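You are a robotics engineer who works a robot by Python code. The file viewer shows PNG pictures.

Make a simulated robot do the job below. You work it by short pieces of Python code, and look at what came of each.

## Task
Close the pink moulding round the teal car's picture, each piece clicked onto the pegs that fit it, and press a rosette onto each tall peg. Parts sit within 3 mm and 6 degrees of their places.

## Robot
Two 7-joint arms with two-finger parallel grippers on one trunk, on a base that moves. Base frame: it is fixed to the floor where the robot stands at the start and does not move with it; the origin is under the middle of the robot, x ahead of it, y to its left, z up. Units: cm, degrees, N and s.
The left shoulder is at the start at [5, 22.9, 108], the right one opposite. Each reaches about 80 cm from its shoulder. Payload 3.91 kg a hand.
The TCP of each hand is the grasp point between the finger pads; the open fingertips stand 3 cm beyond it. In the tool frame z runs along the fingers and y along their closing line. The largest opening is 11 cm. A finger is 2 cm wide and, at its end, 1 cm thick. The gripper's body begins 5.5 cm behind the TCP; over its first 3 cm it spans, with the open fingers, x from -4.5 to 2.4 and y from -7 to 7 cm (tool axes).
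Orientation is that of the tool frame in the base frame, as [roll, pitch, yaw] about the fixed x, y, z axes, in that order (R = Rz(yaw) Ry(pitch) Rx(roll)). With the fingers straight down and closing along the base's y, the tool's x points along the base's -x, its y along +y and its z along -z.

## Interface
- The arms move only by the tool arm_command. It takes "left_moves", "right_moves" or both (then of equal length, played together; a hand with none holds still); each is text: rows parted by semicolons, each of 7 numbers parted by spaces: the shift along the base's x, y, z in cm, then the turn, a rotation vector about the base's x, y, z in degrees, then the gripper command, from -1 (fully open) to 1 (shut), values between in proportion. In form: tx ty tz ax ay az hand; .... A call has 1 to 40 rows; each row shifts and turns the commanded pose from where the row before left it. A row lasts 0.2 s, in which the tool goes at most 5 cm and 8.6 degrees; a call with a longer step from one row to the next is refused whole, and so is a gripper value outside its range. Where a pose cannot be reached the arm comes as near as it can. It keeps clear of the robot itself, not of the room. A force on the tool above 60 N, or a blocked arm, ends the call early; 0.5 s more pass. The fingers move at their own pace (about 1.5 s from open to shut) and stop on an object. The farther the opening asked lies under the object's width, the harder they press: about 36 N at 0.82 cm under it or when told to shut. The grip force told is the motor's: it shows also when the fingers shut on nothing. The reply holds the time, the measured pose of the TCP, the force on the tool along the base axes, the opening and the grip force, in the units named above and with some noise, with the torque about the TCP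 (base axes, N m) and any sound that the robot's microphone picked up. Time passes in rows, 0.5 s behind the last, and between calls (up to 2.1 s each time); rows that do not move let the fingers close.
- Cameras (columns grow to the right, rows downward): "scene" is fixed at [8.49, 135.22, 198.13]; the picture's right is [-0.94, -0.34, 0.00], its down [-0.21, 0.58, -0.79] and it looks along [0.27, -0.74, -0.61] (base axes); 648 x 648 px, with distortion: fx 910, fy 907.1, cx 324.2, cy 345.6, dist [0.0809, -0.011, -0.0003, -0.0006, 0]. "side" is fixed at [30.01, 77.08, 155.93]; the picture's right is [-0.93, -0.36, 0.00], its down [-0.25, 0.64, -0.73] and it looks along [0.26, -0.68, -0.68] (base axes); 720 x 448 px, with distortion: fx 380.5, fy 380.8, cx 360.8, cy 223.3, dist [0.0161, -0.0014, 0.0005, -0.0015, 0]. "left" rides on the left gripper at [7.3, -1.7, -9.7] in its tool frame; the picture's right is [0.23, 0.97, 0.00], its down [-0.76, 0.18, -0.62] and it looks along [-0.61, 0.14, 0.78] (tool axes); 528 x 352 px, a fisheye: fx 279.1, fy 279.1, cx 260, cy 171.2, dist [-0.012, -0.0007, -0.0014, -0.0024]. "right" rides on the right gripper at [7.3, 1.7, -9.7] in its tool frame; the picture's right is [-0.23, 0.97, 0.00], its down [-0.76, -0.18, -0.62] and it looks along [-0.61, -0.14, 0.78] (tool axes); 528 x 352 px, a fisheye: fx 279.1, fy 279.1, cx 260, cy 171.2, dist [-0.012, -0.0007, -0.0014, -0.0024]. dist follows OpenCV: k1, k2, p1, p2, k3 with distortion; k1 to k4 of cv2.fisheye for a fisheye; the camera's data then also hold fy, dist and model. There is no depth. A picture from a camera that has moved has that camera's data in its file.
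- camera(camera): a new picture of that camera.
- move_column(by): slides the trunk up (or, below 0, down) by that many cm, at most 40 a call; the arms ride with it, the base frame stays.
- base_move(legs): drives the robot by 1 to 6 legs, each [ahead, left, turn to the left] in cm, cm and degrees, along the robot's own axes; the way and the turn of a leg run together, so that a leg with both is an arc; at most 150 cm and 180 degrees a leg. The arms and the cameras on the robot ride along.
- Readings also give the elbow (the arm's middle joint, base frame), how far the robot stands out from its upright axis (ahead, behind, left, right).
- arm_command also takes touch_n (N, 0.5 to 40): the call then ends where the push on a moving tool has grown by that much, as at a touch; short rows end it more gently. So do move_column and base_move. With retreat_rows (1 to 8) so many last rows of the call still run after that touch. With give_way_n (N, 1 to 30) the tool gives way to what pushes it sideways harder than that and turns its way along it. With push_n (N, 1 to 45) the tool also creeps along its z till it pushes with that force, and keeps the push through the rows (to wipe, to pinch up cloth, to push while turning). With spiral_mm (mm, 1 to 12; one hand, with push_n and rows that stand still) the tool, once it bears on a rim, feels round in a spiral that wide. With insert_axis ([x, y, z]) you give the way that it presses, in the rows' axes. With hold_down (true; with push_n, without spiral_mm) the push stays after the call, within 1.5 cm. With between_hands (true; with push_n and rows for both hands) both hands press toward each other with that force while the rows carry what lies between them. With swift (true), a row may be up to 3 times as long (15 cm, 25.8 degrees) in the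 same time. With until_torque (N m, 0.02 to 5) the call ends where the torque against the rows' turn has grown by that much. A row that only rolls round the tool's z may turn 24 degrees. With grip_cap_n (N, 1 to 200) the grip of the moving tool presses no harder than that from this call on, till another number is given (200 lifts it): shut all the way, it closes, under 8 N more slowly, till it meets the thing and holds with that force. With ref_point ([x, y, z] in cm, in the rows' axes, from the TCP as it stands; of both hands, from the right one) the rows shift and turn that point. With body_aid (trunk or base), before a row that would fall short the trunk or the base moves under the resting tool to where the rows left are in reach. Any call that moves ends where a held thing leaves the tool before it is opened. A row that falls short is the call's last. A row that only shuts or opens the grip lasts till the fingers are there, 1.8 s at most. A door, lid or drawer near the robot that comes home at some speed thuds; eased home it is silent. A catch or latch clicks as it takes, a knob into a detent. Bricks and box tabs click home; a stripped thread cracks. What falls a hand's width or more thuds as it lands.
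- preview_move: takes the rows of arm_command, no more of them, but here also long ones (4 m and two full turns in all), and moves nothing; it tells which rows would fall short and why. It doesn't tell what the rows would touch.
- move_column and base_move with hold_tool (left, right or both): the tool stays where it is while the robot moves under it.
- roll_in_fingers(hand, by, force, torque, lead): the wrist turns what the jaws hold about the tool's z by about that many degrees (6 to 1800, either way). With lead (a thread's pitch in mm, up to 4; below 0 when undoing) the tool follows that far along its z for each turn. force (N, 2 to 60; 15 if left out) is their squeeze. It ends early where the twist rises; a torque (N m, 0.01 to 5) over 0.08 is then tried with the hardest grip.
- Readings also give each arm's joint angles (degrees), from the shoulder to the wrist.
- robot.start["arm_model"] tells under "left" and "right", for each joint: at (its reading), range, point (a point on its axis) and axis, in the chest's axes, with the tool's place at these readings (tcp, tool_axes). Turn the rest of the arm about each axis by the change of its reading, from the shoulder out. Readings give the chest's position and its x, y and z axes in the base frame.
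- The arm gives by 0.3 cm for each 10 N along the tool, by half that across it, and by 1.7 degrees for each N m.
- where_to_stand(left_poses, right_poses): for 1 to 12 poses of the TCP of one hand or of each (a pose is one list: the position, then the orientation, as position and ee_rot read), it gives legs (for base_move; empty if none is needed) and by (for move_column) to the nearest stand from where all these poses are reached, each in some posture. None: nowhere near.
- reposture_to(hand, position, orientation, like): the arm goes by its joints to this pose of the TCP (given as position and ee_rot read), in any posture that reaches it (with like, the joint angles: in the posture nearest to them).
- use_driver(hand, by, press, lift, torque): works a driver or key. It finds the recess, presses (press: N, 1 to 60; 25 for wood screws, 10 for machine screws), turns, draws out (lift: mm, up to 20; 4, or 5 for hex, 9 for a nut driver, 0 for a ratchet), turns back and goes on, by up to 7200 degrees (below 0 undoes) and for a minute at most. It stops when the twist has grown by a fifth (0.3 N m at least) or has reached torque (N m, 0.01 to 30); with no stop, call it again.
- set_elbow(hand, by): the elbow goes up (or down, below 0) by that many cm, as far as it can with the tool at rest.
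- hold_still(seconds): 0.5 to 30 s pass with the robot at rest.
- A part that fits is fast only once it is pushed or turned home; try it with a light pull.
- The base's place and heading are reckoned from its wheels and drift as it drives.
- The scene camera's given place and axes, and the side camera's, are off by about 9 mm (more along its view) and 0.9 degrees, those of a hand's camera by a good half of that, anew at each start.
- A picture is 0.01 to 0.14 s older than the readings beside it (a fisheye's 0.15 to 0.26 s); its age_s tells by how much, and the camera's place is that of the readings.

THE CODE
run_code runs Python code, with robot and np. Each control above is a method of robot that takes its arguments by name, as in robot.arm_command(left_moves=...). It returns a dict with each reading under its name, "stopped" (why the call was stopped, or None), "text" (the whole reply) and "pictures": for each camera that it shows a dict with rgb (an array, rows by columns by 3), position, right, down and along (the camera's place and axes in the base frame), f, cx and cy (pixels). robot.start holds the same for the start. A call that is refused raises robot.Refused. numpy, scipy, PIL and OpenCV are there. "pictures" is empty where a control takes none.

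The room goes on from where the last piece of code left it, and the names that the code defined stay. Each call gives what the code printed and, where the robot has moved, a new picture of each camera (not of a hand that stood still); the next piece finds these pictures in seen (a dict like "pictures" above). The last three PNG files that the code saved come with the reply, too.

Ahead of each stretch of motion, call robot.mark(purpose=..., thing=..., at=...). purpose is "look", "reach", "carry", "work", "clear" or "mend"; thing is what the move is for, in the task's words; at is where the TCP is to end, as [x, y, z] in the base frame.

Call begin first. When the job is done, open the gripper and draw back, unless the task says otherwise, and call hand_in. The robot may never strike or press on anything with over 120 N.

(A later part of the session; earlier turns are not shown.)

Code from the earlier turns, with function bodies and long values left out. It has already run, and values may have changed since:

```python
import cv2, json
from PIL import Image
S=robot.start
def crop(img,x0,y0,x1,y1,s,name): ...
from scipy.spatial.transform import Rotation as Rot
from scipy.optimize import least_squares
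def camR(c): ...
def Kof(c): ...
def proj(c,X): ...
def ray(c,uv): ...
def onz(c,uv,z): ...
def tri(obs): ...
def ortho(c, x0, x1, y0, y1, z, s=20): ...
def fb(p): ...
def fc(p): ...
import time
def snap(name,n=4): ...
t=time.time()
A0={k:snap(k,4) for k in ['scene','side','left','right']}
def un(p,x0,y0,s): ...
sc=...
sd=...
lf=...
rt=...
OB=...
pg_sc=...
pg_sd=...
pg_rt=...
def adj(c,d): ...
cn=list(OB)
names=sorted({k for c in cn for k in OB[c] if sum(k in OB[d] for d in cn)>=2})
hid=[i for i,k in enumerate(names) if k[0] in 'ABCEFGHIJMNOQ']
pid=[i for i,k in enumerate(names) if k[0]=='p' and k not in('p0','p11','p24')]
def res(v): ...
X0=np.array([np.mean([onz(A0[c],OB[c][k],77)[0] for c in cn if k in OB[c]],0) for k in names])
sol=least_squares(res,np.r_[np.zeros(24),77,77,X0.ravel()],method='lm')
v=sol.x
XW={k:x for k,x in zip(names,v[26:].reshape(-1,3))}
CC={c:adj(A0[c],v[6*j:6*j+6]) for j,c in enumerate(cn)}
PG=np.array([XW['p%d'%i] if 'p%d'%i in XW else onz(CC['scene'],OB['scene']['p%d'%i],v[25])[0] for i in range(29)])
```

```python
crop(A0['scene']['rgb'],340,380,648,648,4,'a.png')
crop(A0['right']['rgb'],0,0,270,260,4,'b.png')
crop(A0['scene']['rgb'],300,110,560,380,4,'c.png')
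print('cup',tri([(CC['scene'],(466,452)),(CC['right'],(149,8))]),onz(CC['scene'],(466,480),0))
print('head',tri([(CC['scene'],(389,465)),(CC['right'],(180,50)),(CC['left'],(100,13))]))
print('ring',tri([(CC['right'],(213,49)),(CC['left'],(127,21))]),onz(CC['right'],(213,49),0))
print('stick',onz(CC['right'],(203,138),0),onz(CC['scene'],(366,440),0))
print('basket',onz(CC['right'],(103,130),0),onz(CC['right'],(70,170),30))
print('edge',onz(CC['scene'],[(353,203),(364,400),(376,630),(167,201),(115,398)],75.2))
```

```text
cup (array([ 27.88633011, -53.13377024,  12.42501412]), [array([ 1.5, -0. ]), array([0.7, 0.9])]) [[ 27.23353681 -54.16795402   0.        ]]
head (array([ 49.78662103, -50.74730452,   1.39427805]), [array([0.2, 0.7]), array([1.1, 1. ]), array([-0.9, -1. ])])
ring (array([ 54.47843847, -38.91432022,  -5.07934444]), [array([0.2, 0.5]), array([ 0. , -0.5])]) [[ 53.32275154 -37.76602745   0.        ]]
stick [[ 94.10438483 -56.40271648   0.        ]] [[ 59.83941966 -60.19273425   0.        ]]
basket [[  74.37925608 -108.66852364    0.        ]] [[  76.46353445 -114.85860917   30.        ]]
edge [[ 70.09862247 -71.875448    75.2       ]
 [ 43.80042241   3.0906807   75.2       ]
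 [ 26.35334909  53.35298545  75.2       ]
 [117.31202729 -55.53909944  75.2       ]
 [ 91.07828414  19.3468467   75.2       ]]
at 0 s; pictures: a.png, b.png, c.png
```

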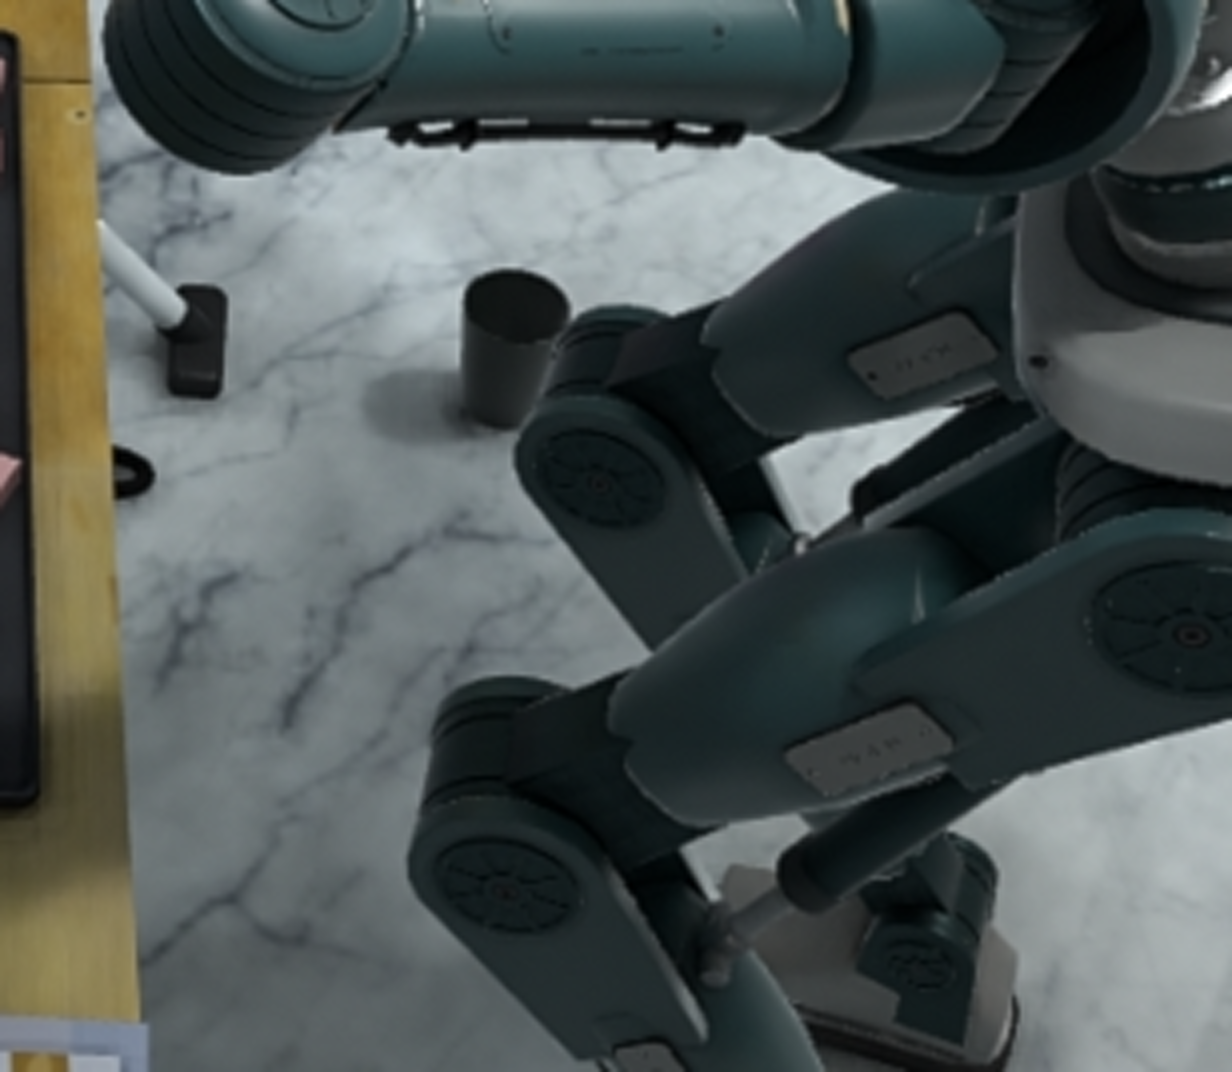

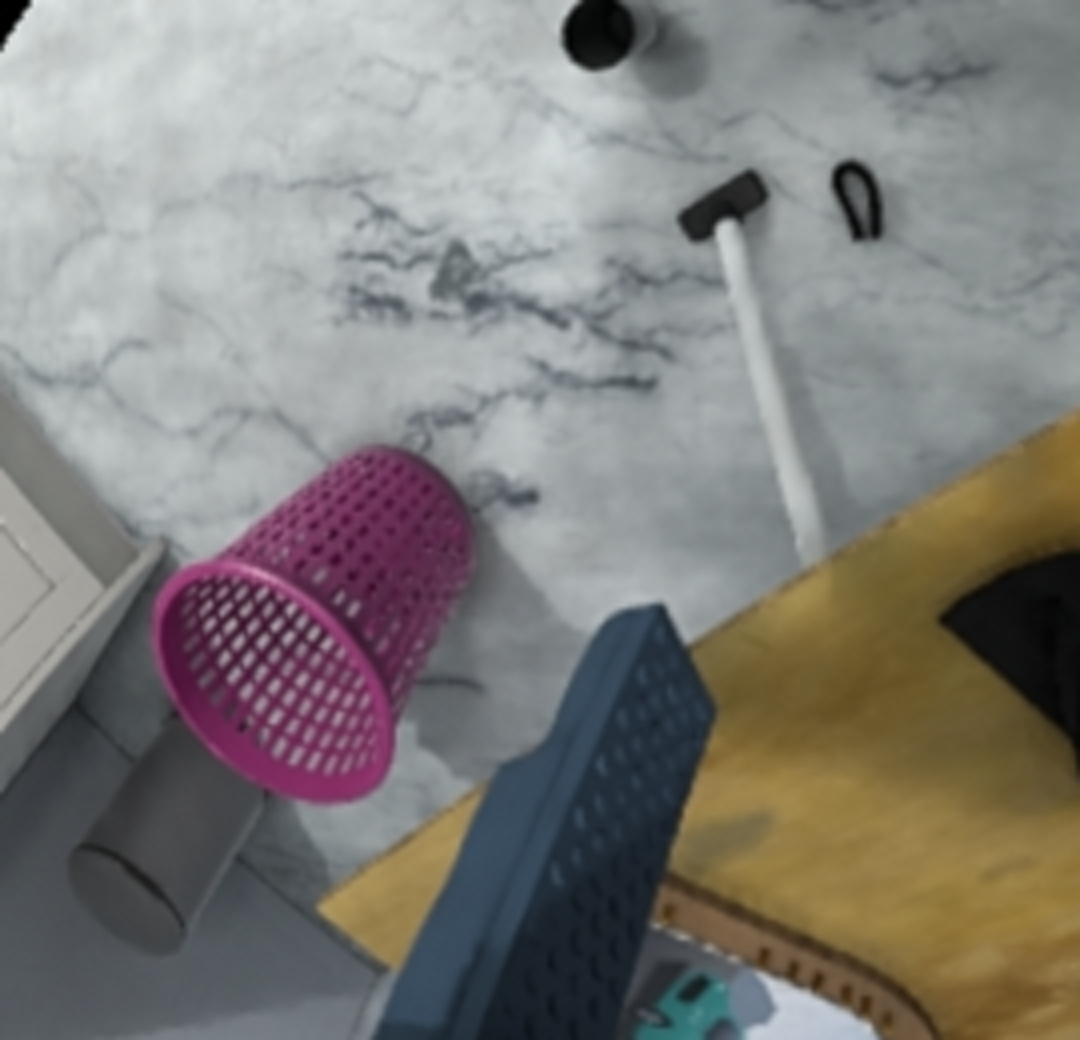

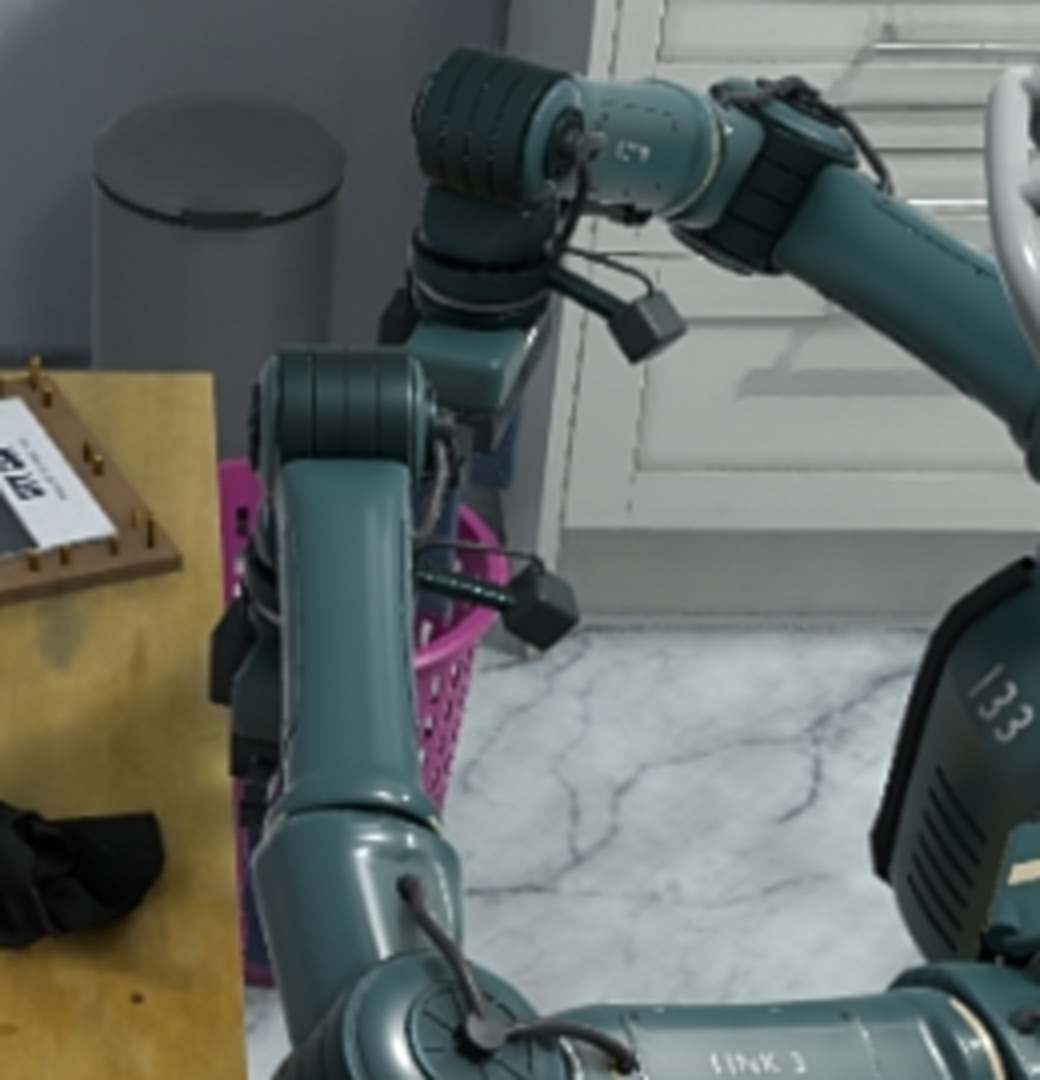

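```python
crop(A0['scene']['rgb'],420,200,648,648,3,'a.png')
crop(A0['side']['rgb'],440,120,720,448,4,'b.png')
crop(A0['right']['rgb'],300,10,440,100,8,'c.png')
for nm,c in [('scene',CC['scene']),('side',CC['side'])]:
    print(nm,np.round(proj(c,[(0,0,0),(0,20,0),(0,-20,0),(20,0,0),(-20,0,0),(5,22.9,108),(5,-22.9,108)]),0).tolist())
```

```text
scene [[531.0, 666.0], [517.0, 742.0], [543.0, 599.0], [449.0, 640.0], [617.0, 693.0], [578.0, 380.0], [609.0, 231.0]]
side [[510.0, 407.0], [505.0, 462.0], [515.0, 362.0], [459.0, 389.0], [565.0, 428.0], [631.0, 264.0], [610.0, 130.0]]
at 0 s; pictures: a.png, b.png, c.png
```

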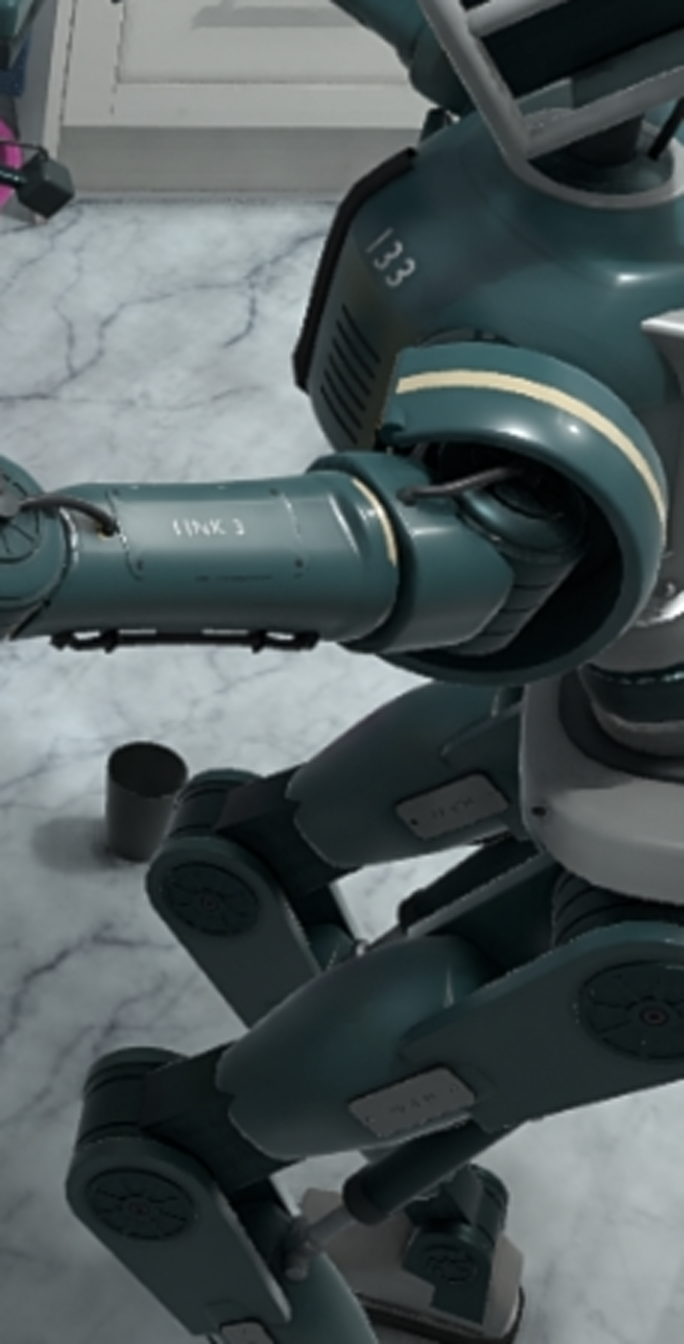

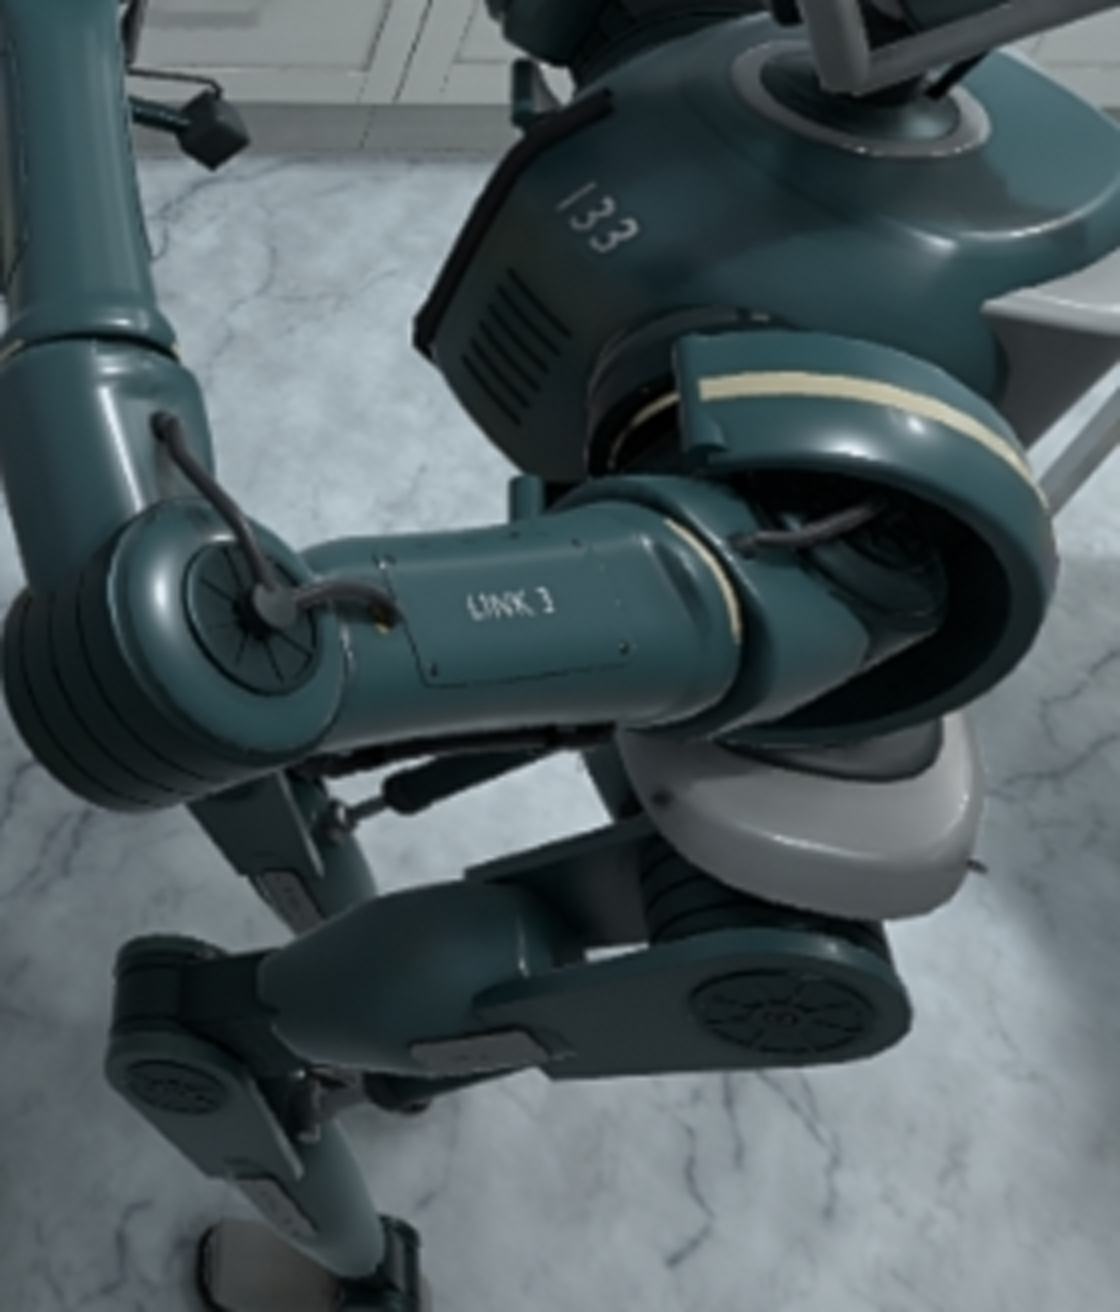

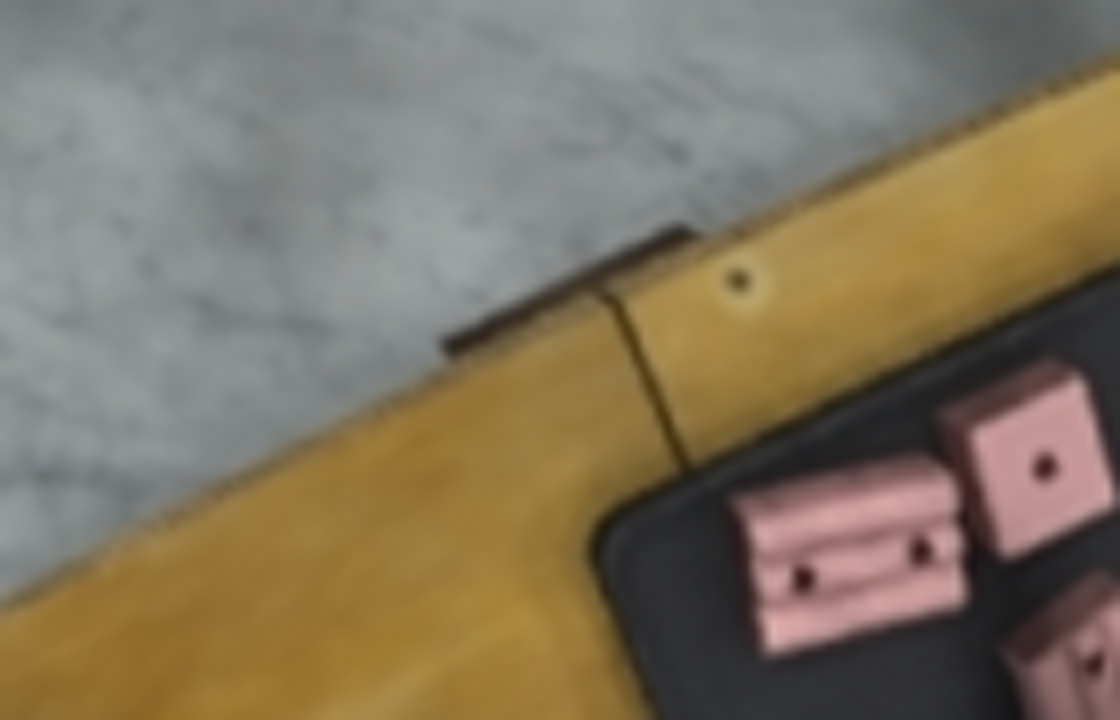

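```python
def T2(a,b): return tri([(CC['scene'],un(a,420,200,3)),(CC['side'],un(b,440,120,4))])
for nm,a,b in [('knee',(137,1208),(168,1087)),('hip',(655,1015),(780,1018)),('pelvis screw',(539,811),(660,797)),('chest',(297,380),(418,340)),('chesttop',(413,152),(608,95)),('plate',(412,1115),(480,1050))]:
    print(nm,T2(a,b))
print('right foot',onz(CC['scene'],[un(p,420,200,3) for p in [(521,1320),(505,1340),(345,1312),(303,1195),(520,1260)]],1.5))
print('left foot',onz(CC['side'],[un(p,440,120,4) for p in [(205,1230),(200,1290),(430,1300)]],1.5))
e=onz(CC['scene'],[(353,203),(364,400),(376,630)],75.2)
d=(e[2]-e[0])[:2]; d/=np.linalg.norm(d); Wd=d; Ud=np.array([d[1],-d[0]]); U0=e[1,:2]@Ud
print(Ud,Wd,U0,np.degrees(np.arctan2(Ud[1],Ud[0])))
def uw(p): p=np.array(p); return np.stack([p[...,:2]@Ud-U0,p[...,:2]@Wd],-1)
def xy(u,w): return Ud*(u+U0)+Wd*w
for nm,p in [('cup',(27.5,-53.5)),('hammer',onz(CC['right'],[un((685,225),0,0,4),un((758,180),0,0,4)],1.5)),('ring',onz(CC['right'],[un((852,162),0,0,4),un((868,238),0,0,4)],0.5))]: print(nm,uw(p))
print(np.round(uw(PG),1).tolist())
print('pink frame',uw(onz(CC['scene'],[(186,362),(173,431)],75.2)),'grey',uw(onz(CC['scene'],[(153,453),(120,599)],75.2)))
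print('cloth',uw(onz(CC['scene'],[(265,335),(340,315),(340,330),(300,346),(295,312)],77)))
print('cloth top',tri([(CC['scene'],(296,311)),(CC['right'],(285,160))]))
def pose_ask(u,w,z,yaw): p=xy(u,w); return [p[0],p[1],z,180,0,180+yaw]
for poses in [[pose_ask(36,-74,80,19),pose_ask(12,-86,80,19),pose_ask(5,-67,80,19)],[pose_ask(36,-74,80,19),pose_ask(12,-86,80,19),pose_ask(17,-11,80,19)],[pose_ask(36,-74,80,19),pose_ask(12,-86,80,19),pose_ask(18,27,80,19)]]:
    print(robot.where_to_stand(right_poses=poses)['text'])
```

```text
knee (array([16.25922626, 18.66105613, 41.48582293]), [array([-0.2,  0.1]), array([ 0.1, -0.1])])
hip (array([-10.86933807,  18.11993001,  72.26133066]), [array([-0.1,  0.1]), array([ 0.1, -0.1])])
pelvis screw (array([-2.32988887, 11.78658266, 80.07204468]), [array([ 0.2, -0.3]), array([-0.2,  0.2])])
chest (array([16.50137144,  0.64197292, 99.40296154]), [array([ 0.2, -0.7]), array([-0.1,  0.5])])
chesttop (array([ 12.59557346,  -0.36067145, 115.56879634]), [array([0. , 0.1]), array([ 0. , -0.1])])
plate (array([ 0.39802812, 17.89633266, 58.10724878]), [array([ 1.6, -1.5]), array([-1.3,  1. ])])
right foot [[-13.21127496 -11.29037062   1.5       ]
 [-12.1867188   -8.96133458   1.5       ]
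 [  0.32815544  -7.07474611   1.5       ]
 [  5.38976717 -17.24900924   1.5       ]
 [-12.55935857 -17.05884804   1.5       ]]
left foot [[  6.25833541  10.65469076   1.5       ]
 [  6.02976699  15.98088257   1.5       ]
 [-13.36233297   9.26767741   1.5       ]]
[0.94405723 0.32978167] [-0.32978167  0.94405723] 42.3693552507814 19.255524125202978
cup [-34.05110065 -59.57605761]
hammer [[-13.20682223 -69.27615782]
 [-12.19125067 -59.77470398]]
ring [[ -7.7643433  -50.92548822]
 [ -0.00889268 -54.52238417]]
[[12.1, -86.4], [14.5, -86.1], [17.1, -85.2], [18.8, -84.5], [23.0, -82.9], [24.9, -82.3], [28.5, -80.8], [30.3, -80.3], [35.6, -74.2], [35.9, -72.2], [36.0, -70.1], [35.5, -67.8], [34.0, -64.5], [31.9, -62.6], [30.4, -61.4], [26.2, -60.4], [24.2, -60.4], [22.8, -60.7], [20.9, -61.3], [19.4, -61.9], [17.6, -62.5], [11.9, -64.8], [10.0, -65.5], [7.0, -66.5], [4.7, -67.0], [5.6, -69.9], [8.0, -76.3], [8.6, -77.8], [11.2, -84.7]]
pink frame [[ 37.17623544 -23.24083967]
 [ 37.21836653  -2.30353193]] grey [[40.18003751  3.63785886]
 [40.57837511 36.02927651]]
cloth [[ 20.82327138 -30.40669408]
 [  4.46724254 -37.856499  ]
 [  4.55282811 -32.35513129]
 [ 13.17931004 -26.65363413]
 [ 14.52663605 -38.87544257]]
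cloth top (array([ 63.11736402, -14.90203564,  77.74970118]), [array([8.7, 9.1]), array([ 0.3, 15.9])])
legs: [[30.0, -15.0, 0.0], [0.0, 0.0, 30.0]]
by: 0.0
legs: [[30.0, -15.0, 0.0], [0.0, 0.0, 30.0]]
by: 0.0
legs: None
by: None
at 0 s; pictures: scene, side
```

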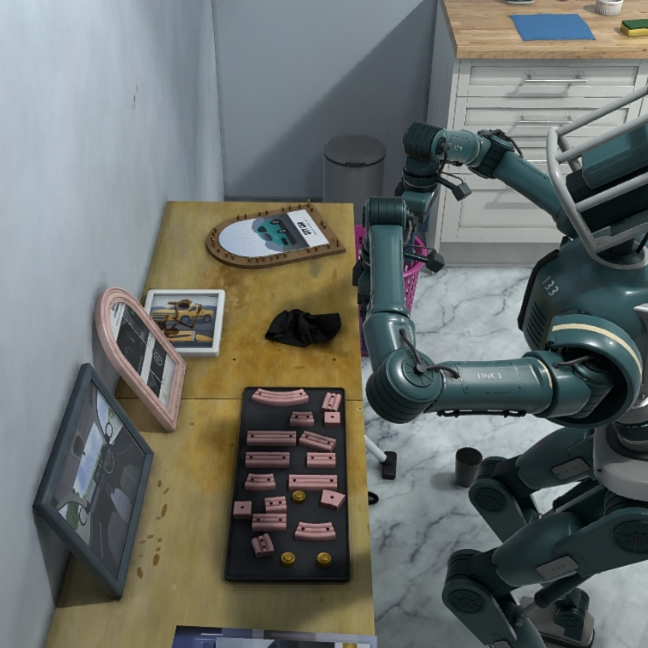

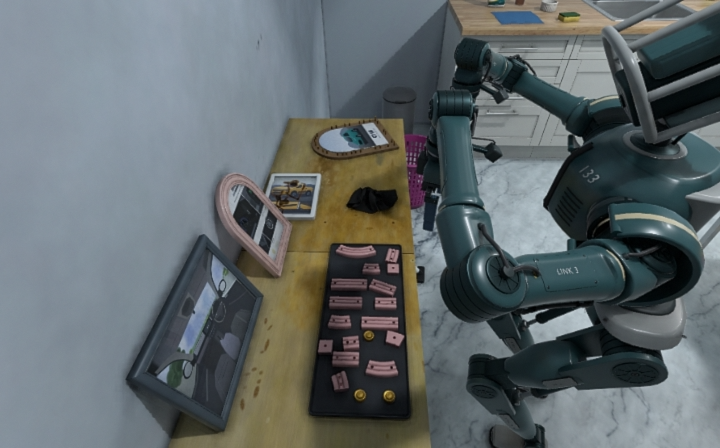

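```python
TH=np.degrees(np.arctan2(Ud[1],Ud[0]))
def Rz(a): return Rot.from_euler('z',a,degrees=True).as_matrix()
def Rtool(psi): return Rz(psi)@np.diag([-1.,1,-1])
def fmt(rows): return '; '.join(' '.join('%.4f'%x for x in r) for r in rows)
def inrobot(stand,u,w):
    d=np.array([u-stand[0],w-stand[1],0])@Rz(stand[2]); return d[:2]
def prev(stand,wps,leftshift=(-18,30,-5)):
    p=np.array([39.52,-13.17,106.25]); ps=0; rows=[]
    for (u,w,z,psi) in wps:
        q=np.r_[inrobot(stand,u,w),z]; a=psi-stand[2]
        rows.append([*(q-p),0,0,a-ps,-0.2]); p=q; ps=a
    L=[[*leftshift,0,0,40,-1]]+[[0,0,0,0,0,0,-1]]*(len(rows)-1)
    return robot.preview_move(right_moves=fmt(rows),left_moves=fmt(L))
st=(-18,-16,35)
r=prev(st,[(22,-8,100,20),(17.6,21.4,88,0),(17.6,21.4,78.5,0),(17.6,21.4,88,0),(26,-15,90,-40),(26,-50,90,-110),(27,-81.5,86,-161),(27,-81.5,79.5,-161),(12,-86.4,79.5,-161),(33.5,-77.5,79.5,-131)])
print(r)
```

```text
{'stopped': None, 'text': 'left hand would fall short: row 1, 2, 3, 4, 5, 6, 7, 8, 9, 10 (row 1: joint 6 at its end (1 is at the shoulder); short by 13.0 cm and 15.0 degrees; another posture of the arm reaches the last pose; with body_aid the robot looks for a place from which the rows are in reach)', 'left hand would fall short': 'row 1, 2, 3, 4, 5, 6, 7, 8, 9, 10 (row 1: joint 6 at its end (1 is at the shoulder); short by 13.0 cm and 15.0 degrees; another posture of the arm reaches the last pose; with body_aid the robot looks for a place from which the rows are in reach)', 'pictures': {}}
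at 0 s; pictures: scene, side
```

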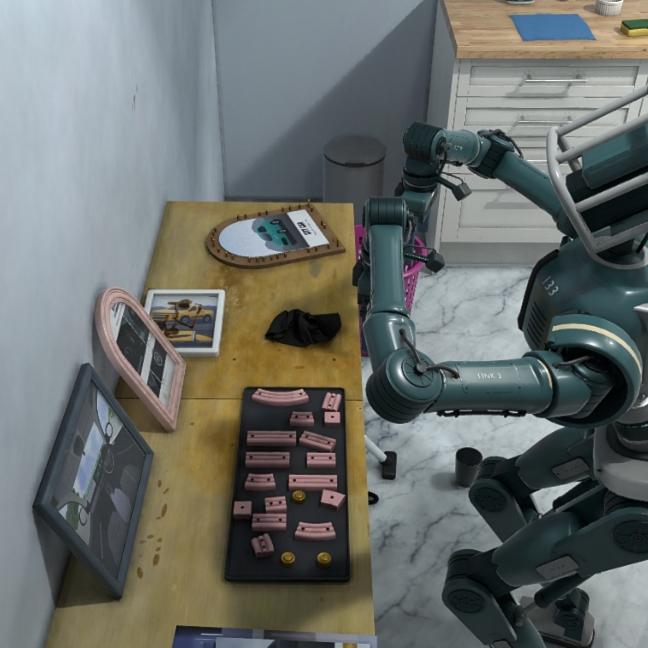

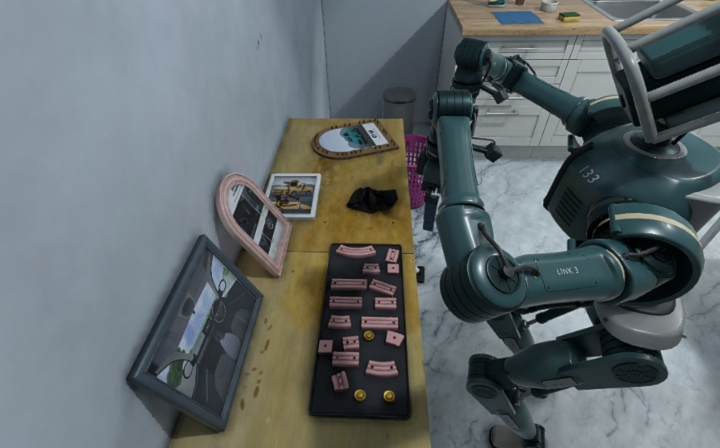

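```python
def orthoT(c,u0,u1,w0,w1,z,s=20):
    us=u1-(np.arange(int((u1-u0)*s))+.5)/s; ws=w1-(np.arange(int((w1-w0)*s))+.5)/s
    U,W=np.meshgrid(us,ws,indexing='ij')
    XY=np.outer(U.ravel()+U0,Ud)+np.outer(W.ravel(),Wd)
    uv=proj(c,np.c_[XY,np.full(U.size,z)]).astype(np.float32)
    return cv2.remap(c['rgb'],uv[:,0].reshape(U.shape),uv[:,1].reshape(U.shape),cv2.INTER_CUBIC)
Image.fromarray(np.vstack([orthoT(CC['left'],1,27,-16,36,77,25),orthoT(CC['scene'],1,27,-16,36,77,25)])).save('a.png')
for p in 'ABCDEFGHIJKLMNOQ':
    a=uw(XW[p+'0']); 
    if p+'1' in XW: b=uw(XW[p+'1']); print(p,np.round((a+b)/2,1),round(np.degrees(np.arctan2(*(a-b)[::-1])),1))
    else: print(p,np.round(a,1))
for ls in [(-5,30,-10),(0,32,-12),(-12,36,-14)]:
    print(ls,robot.preview_move(left_moves=fmt([[*ls,0,0,40,-1]]))['text'])
LS=(-5,30,-10)
for st in [(-18,-16,35),(-16,-15,35),(-17,-14,28)]:
  for wps in [[(22,-8,100,20),(9.7,23.4,88,-100),(9.7,23.4,86,-180),(9.7,23.4,78.5,-180),(6.8,16.3,78.5,-180),(22.4,18.8,78.5,-180),(18.4,26.6,78.5,-180),(5,30,78.5,-180),(13,30,78.5,-180)],
            [(22,-8,100,20),(6.6,-4.5,88,0),(6.6,-4.5,78.5,0),(7,-9,78.5,0),(7,-9,78.5,-100),(24,-15,90,-100),(24,-50,90,-110),(12,-86.4,86,-161),(12,-86.4,79.5,-161),(5,-67,79.5,-161),(6.7,-73,79.5,-251)]]:
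    print(st,prev(st,wps,LS)['text'])
```

```text
A [ 16.9 -11.4] -0.4
B [ 6.7 -9.3] -102.8
C [12.4 -4.7] -0.5
D [ 6.5 -4.7]
E [18.1  0.7] -0.0
F [9.4 1.6] -22.2
G [18.6  6.4] -0.3
H [8.7 6.4] -0.3
I [19.7 11.9] -0.4
J [10.2 12.1] 0.0
K [ 6.8 16.1]
L [22.4 18.6]
M [16.7 17.4] 7.3
N [17.6 21.2] 0.1
O [ 9.7 23.2] 0.1
Q [18.4 26.4] -72.1
(-5, 30, -10) every row is in reach
(0, 32, -12) every row is in reach
(-12, 36, -14) every row is in reach
(-18, -16, 35) right hand would fall short: row 7, 8, 9 (row 7: joint 2 at its end (1 is at the shoulder); short by 2.4 cm and 0.0 degrees; no clear posture reaches the last pose from here; it does with the base 7.1 cm ahead and 7.1 to the left; it does with the tool turned by [25.0, -17.0, 0.0] degrees about the base axes; with body_aid the robot looks for a place from which the rows are in reach)
(-18, -16, 35) every row is in reach
(-16, -15, 35) right hand would fall short: row 7, 8, 9 (row 7: joint 2 at its end (1 is at the shoulder); short by 0.9 cm and 0.0 degrees; no clear posture reaches the last pose from here; it does with the base 10.0 cm ahead and 0.0 to the left; it does with the tool turned by [25.0, -17.0, 0.0] degrees about the base axes; with body_aid the robot looks for a place from which the rows are in reach)
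(-16, -15, 35) right hand would fall short: row 8, 9, 10, 11 (row 8: joint 2 at its end (1 is at the shoulder); short by 30.1 cm and 40.0 degrees; another posture of the arm reaches the last pose; with body_aid the robot looks for a place from which the rows are in reach)
(-17, -14, 28) right hand would fall short: row 2, 3, 4, 7, 8, 9 (row 2: joint 2 at its end (1 is at the shoulder); short by 0.3 cm and 1.0 degrees; no clear posture reaches the last pose from here; it does with the base 7.1 cm ahead and 7.1 to the left; it does with the tool turned by [26.0, -14.0, 0.0] degrees about the base axes; with body_aid the robot looks for a place from which the rows are in reach)
(-17, -14, 28) every row is in reach
at 0 s; pictures: scene, side, a.png
```

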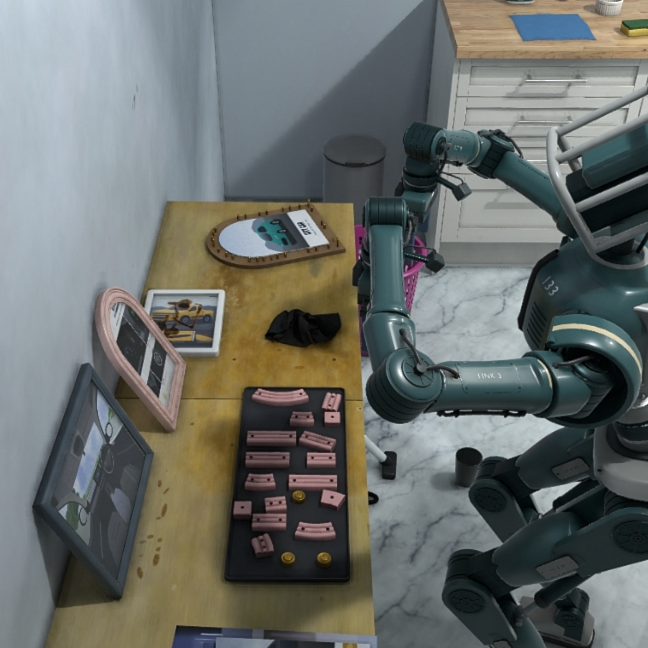

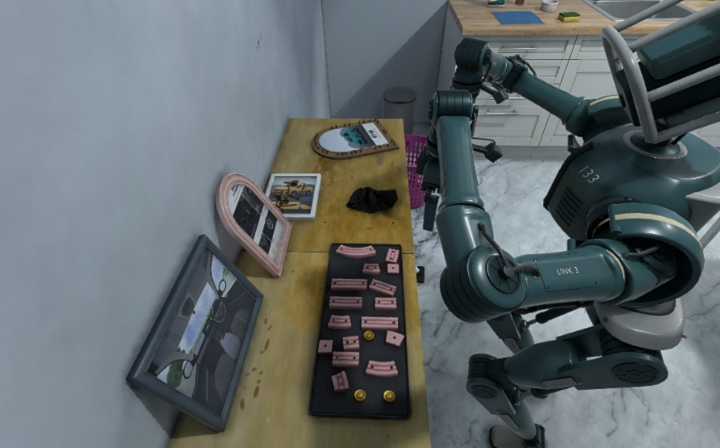

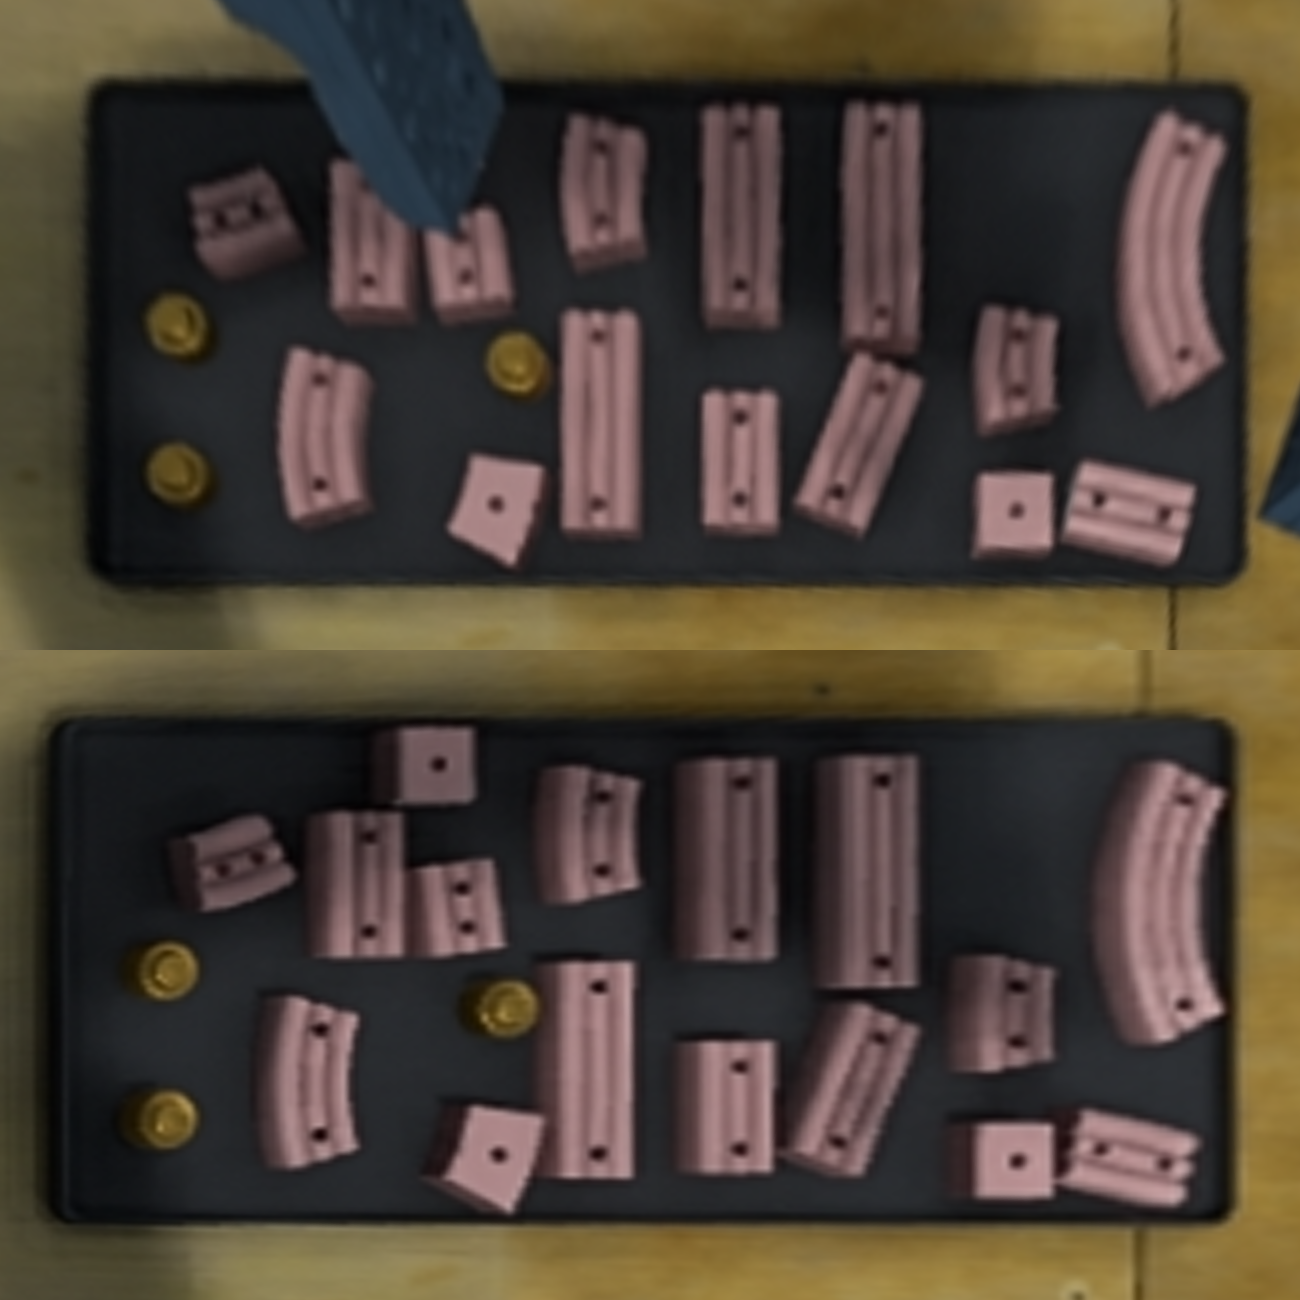

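```python
def arcleg(cur,goal):
    d=Rz(-cur[2])[:2,:2]@(np.array(goal[:2])-np.array(cur[:2])); th=goal[2]-cur[2]; h=np.radians(th/2)
    a=Rz(-th/2)[:2,:2]@d*(h/np.sin(h) if abs(h)>1e-6 else 1); return [float(a[0]),float(a[1]),float(th)]
goal=[*xy(-18,-16),35+TH]
leg=arcleg([0,0,0],goal); print(goal,leg)
robot.mark(purpose='reach',thing='pink moulding pieces on the tray',at=[*map(float,xy(22,-4)),106.2])
r=robot.base_move(legs=[leg]); print(r['text'])
```

```text
[np.float64(28.282572671000345), np.float64(-7.068349061016386), np.float64(54.25552412520298)] [22.790262732994865, -19.923021049209968, 54.25552412520298]
time_s: 7.1
left_position: [38.11, 33.04, 107.34]
left_ee_rot: [180.0, 0.0, -127.8]
left_ft_force: [0.3, 0.7, 0.1]
left_wrist_torque: [0.0, -0.03, 0.01]
left_grip_width: 11.0
left_finger_force: 0.1
left_joint angles: [109.4, 43.3, -78.2, 109.5, -67.4, 108.1, -108.7]
left_elbow: [11.02, 40.73, 116.32]
right_position: [62.28, 15.88, 106.15]
right_ee_rot: [-180.0, 0.0, -127.8]
right_ft_force: [0.4, 0.2, 0.5]
right_wrist_torque: [0.0, -0.02, -0.06]
right_grip_width: 11.02
right_finger_force: 0.1
right_joint angles: [97.0, 34.4, -65.6, 106.3, -75.4, 115.2, -103.6]
right_elbow: [77.67, -6.54, 112.14]
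trunk travel left (down, up): [-30.0, 20.3]
robot x, y, heading: [27.96, -7.19, 52.3]
stands out: [44.0, 29.5, 49.1, 45.7]
chest position: [27.72, -7.3, 108.11]
chest axes: [[0.6126, 0.7904, 0.0], [-0.7904, 0.6126, 0.0], [0.0, 0.0, 1.0]]
stops so far: 1
stopped in leg 1: the robot was blocked (the scanner: something stands in the base's way); the commanded pose is now the measured one
at 7 s; pictures: scene, right, left, side
```

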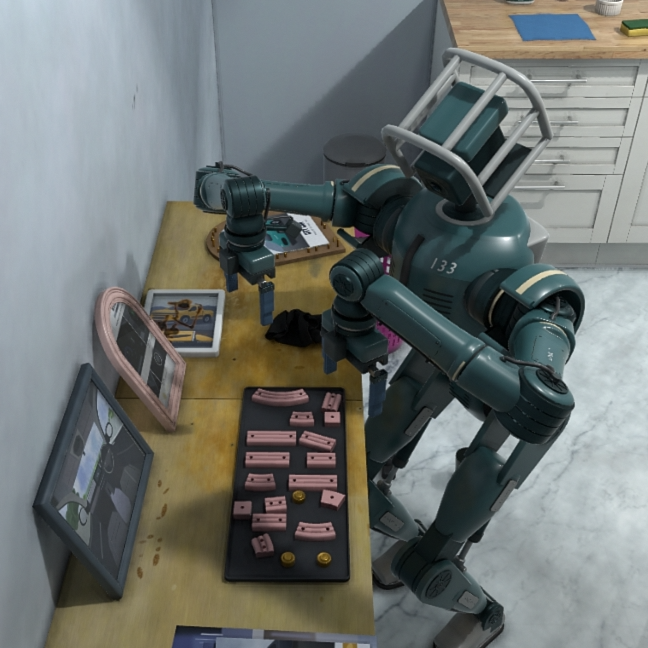

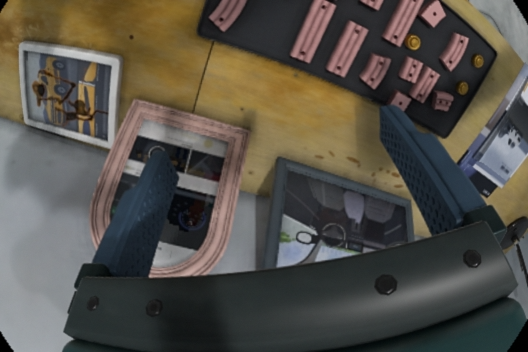

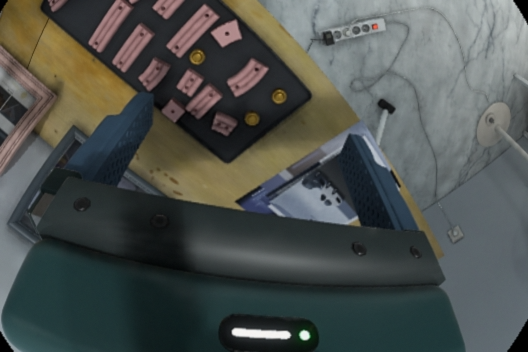

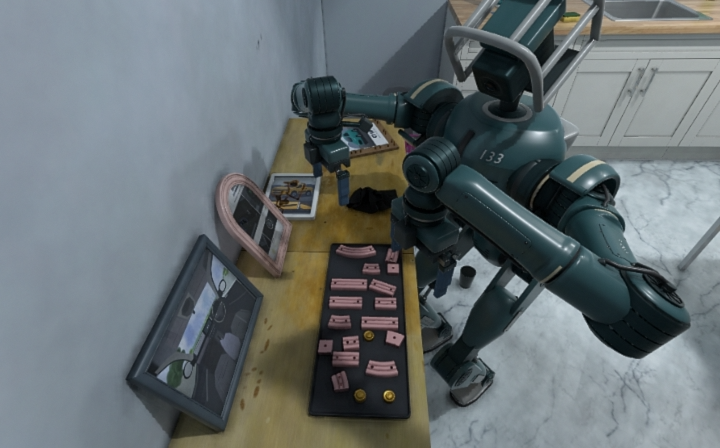

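```python
R1=r
A1={k:snap(k,3) for k in ['scene','side','left','right']}
def toolpose(r,h='right'):
    return np.array(r[h+'_position'],float),Rot.from_euler('xyz',r[h+'_ee_rot'],degrees=True).as_matrix()
for rr,A in [(S,A0),(R1,A1)]:
    for h in ['left','right']:
        p,R=toolpose(rr,h); c=A[h]
        print(h,np.round((c['position']-p)@R,2),np.round(camR(c)@R,4).tolist())
print(seen['right']['position'],A1['right']['position'])
d=np.abs(A1['scene']['rgb'].astype(int)-A0['scene']['rgb']).max(2)
Image.fromarray(np.clip(d*4,0,255).astype(np.uint8)).save('a.png')
crop(A1['right']['rgb'],190,0,500,130,5,'b.png')
crop(A1['left']['rgb'],40,0,320,170,5,'c.png')
```

```text
left [ 7.51 -1.52 -9.73] [[0.2257, 0.9742, 0.0004], [-0.7593, 0.1762, -0.6265], [-0.6103, 0.141, 0.7794]]
right [ 7.26  1.63 -9.92] [[-0.2268, 0.9739, 0.0005], [-0.7614, -0.1771, -0.6235], [-0.6072, -0.1418, 0.7818]]
left [ 7.34 -1.67 -9.71] [[0.2279, 0.9736, -0.0002], [-0.7614, 0.178, -0.6233], [-0.607, 0.1421, 0.7819]]
right [ 7.1   1.47 -9.85] [[-0.2269, 0.9739, -0.0003], [-0.761, -0.1775, -0.6239], [-0.6077, -0.1414, 0.7814]]
[ 56.76  11.17 116.  ] [ 56.76  11.17 116.  ]
at 7 s; pictures: a.png, b.png, c.png
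```

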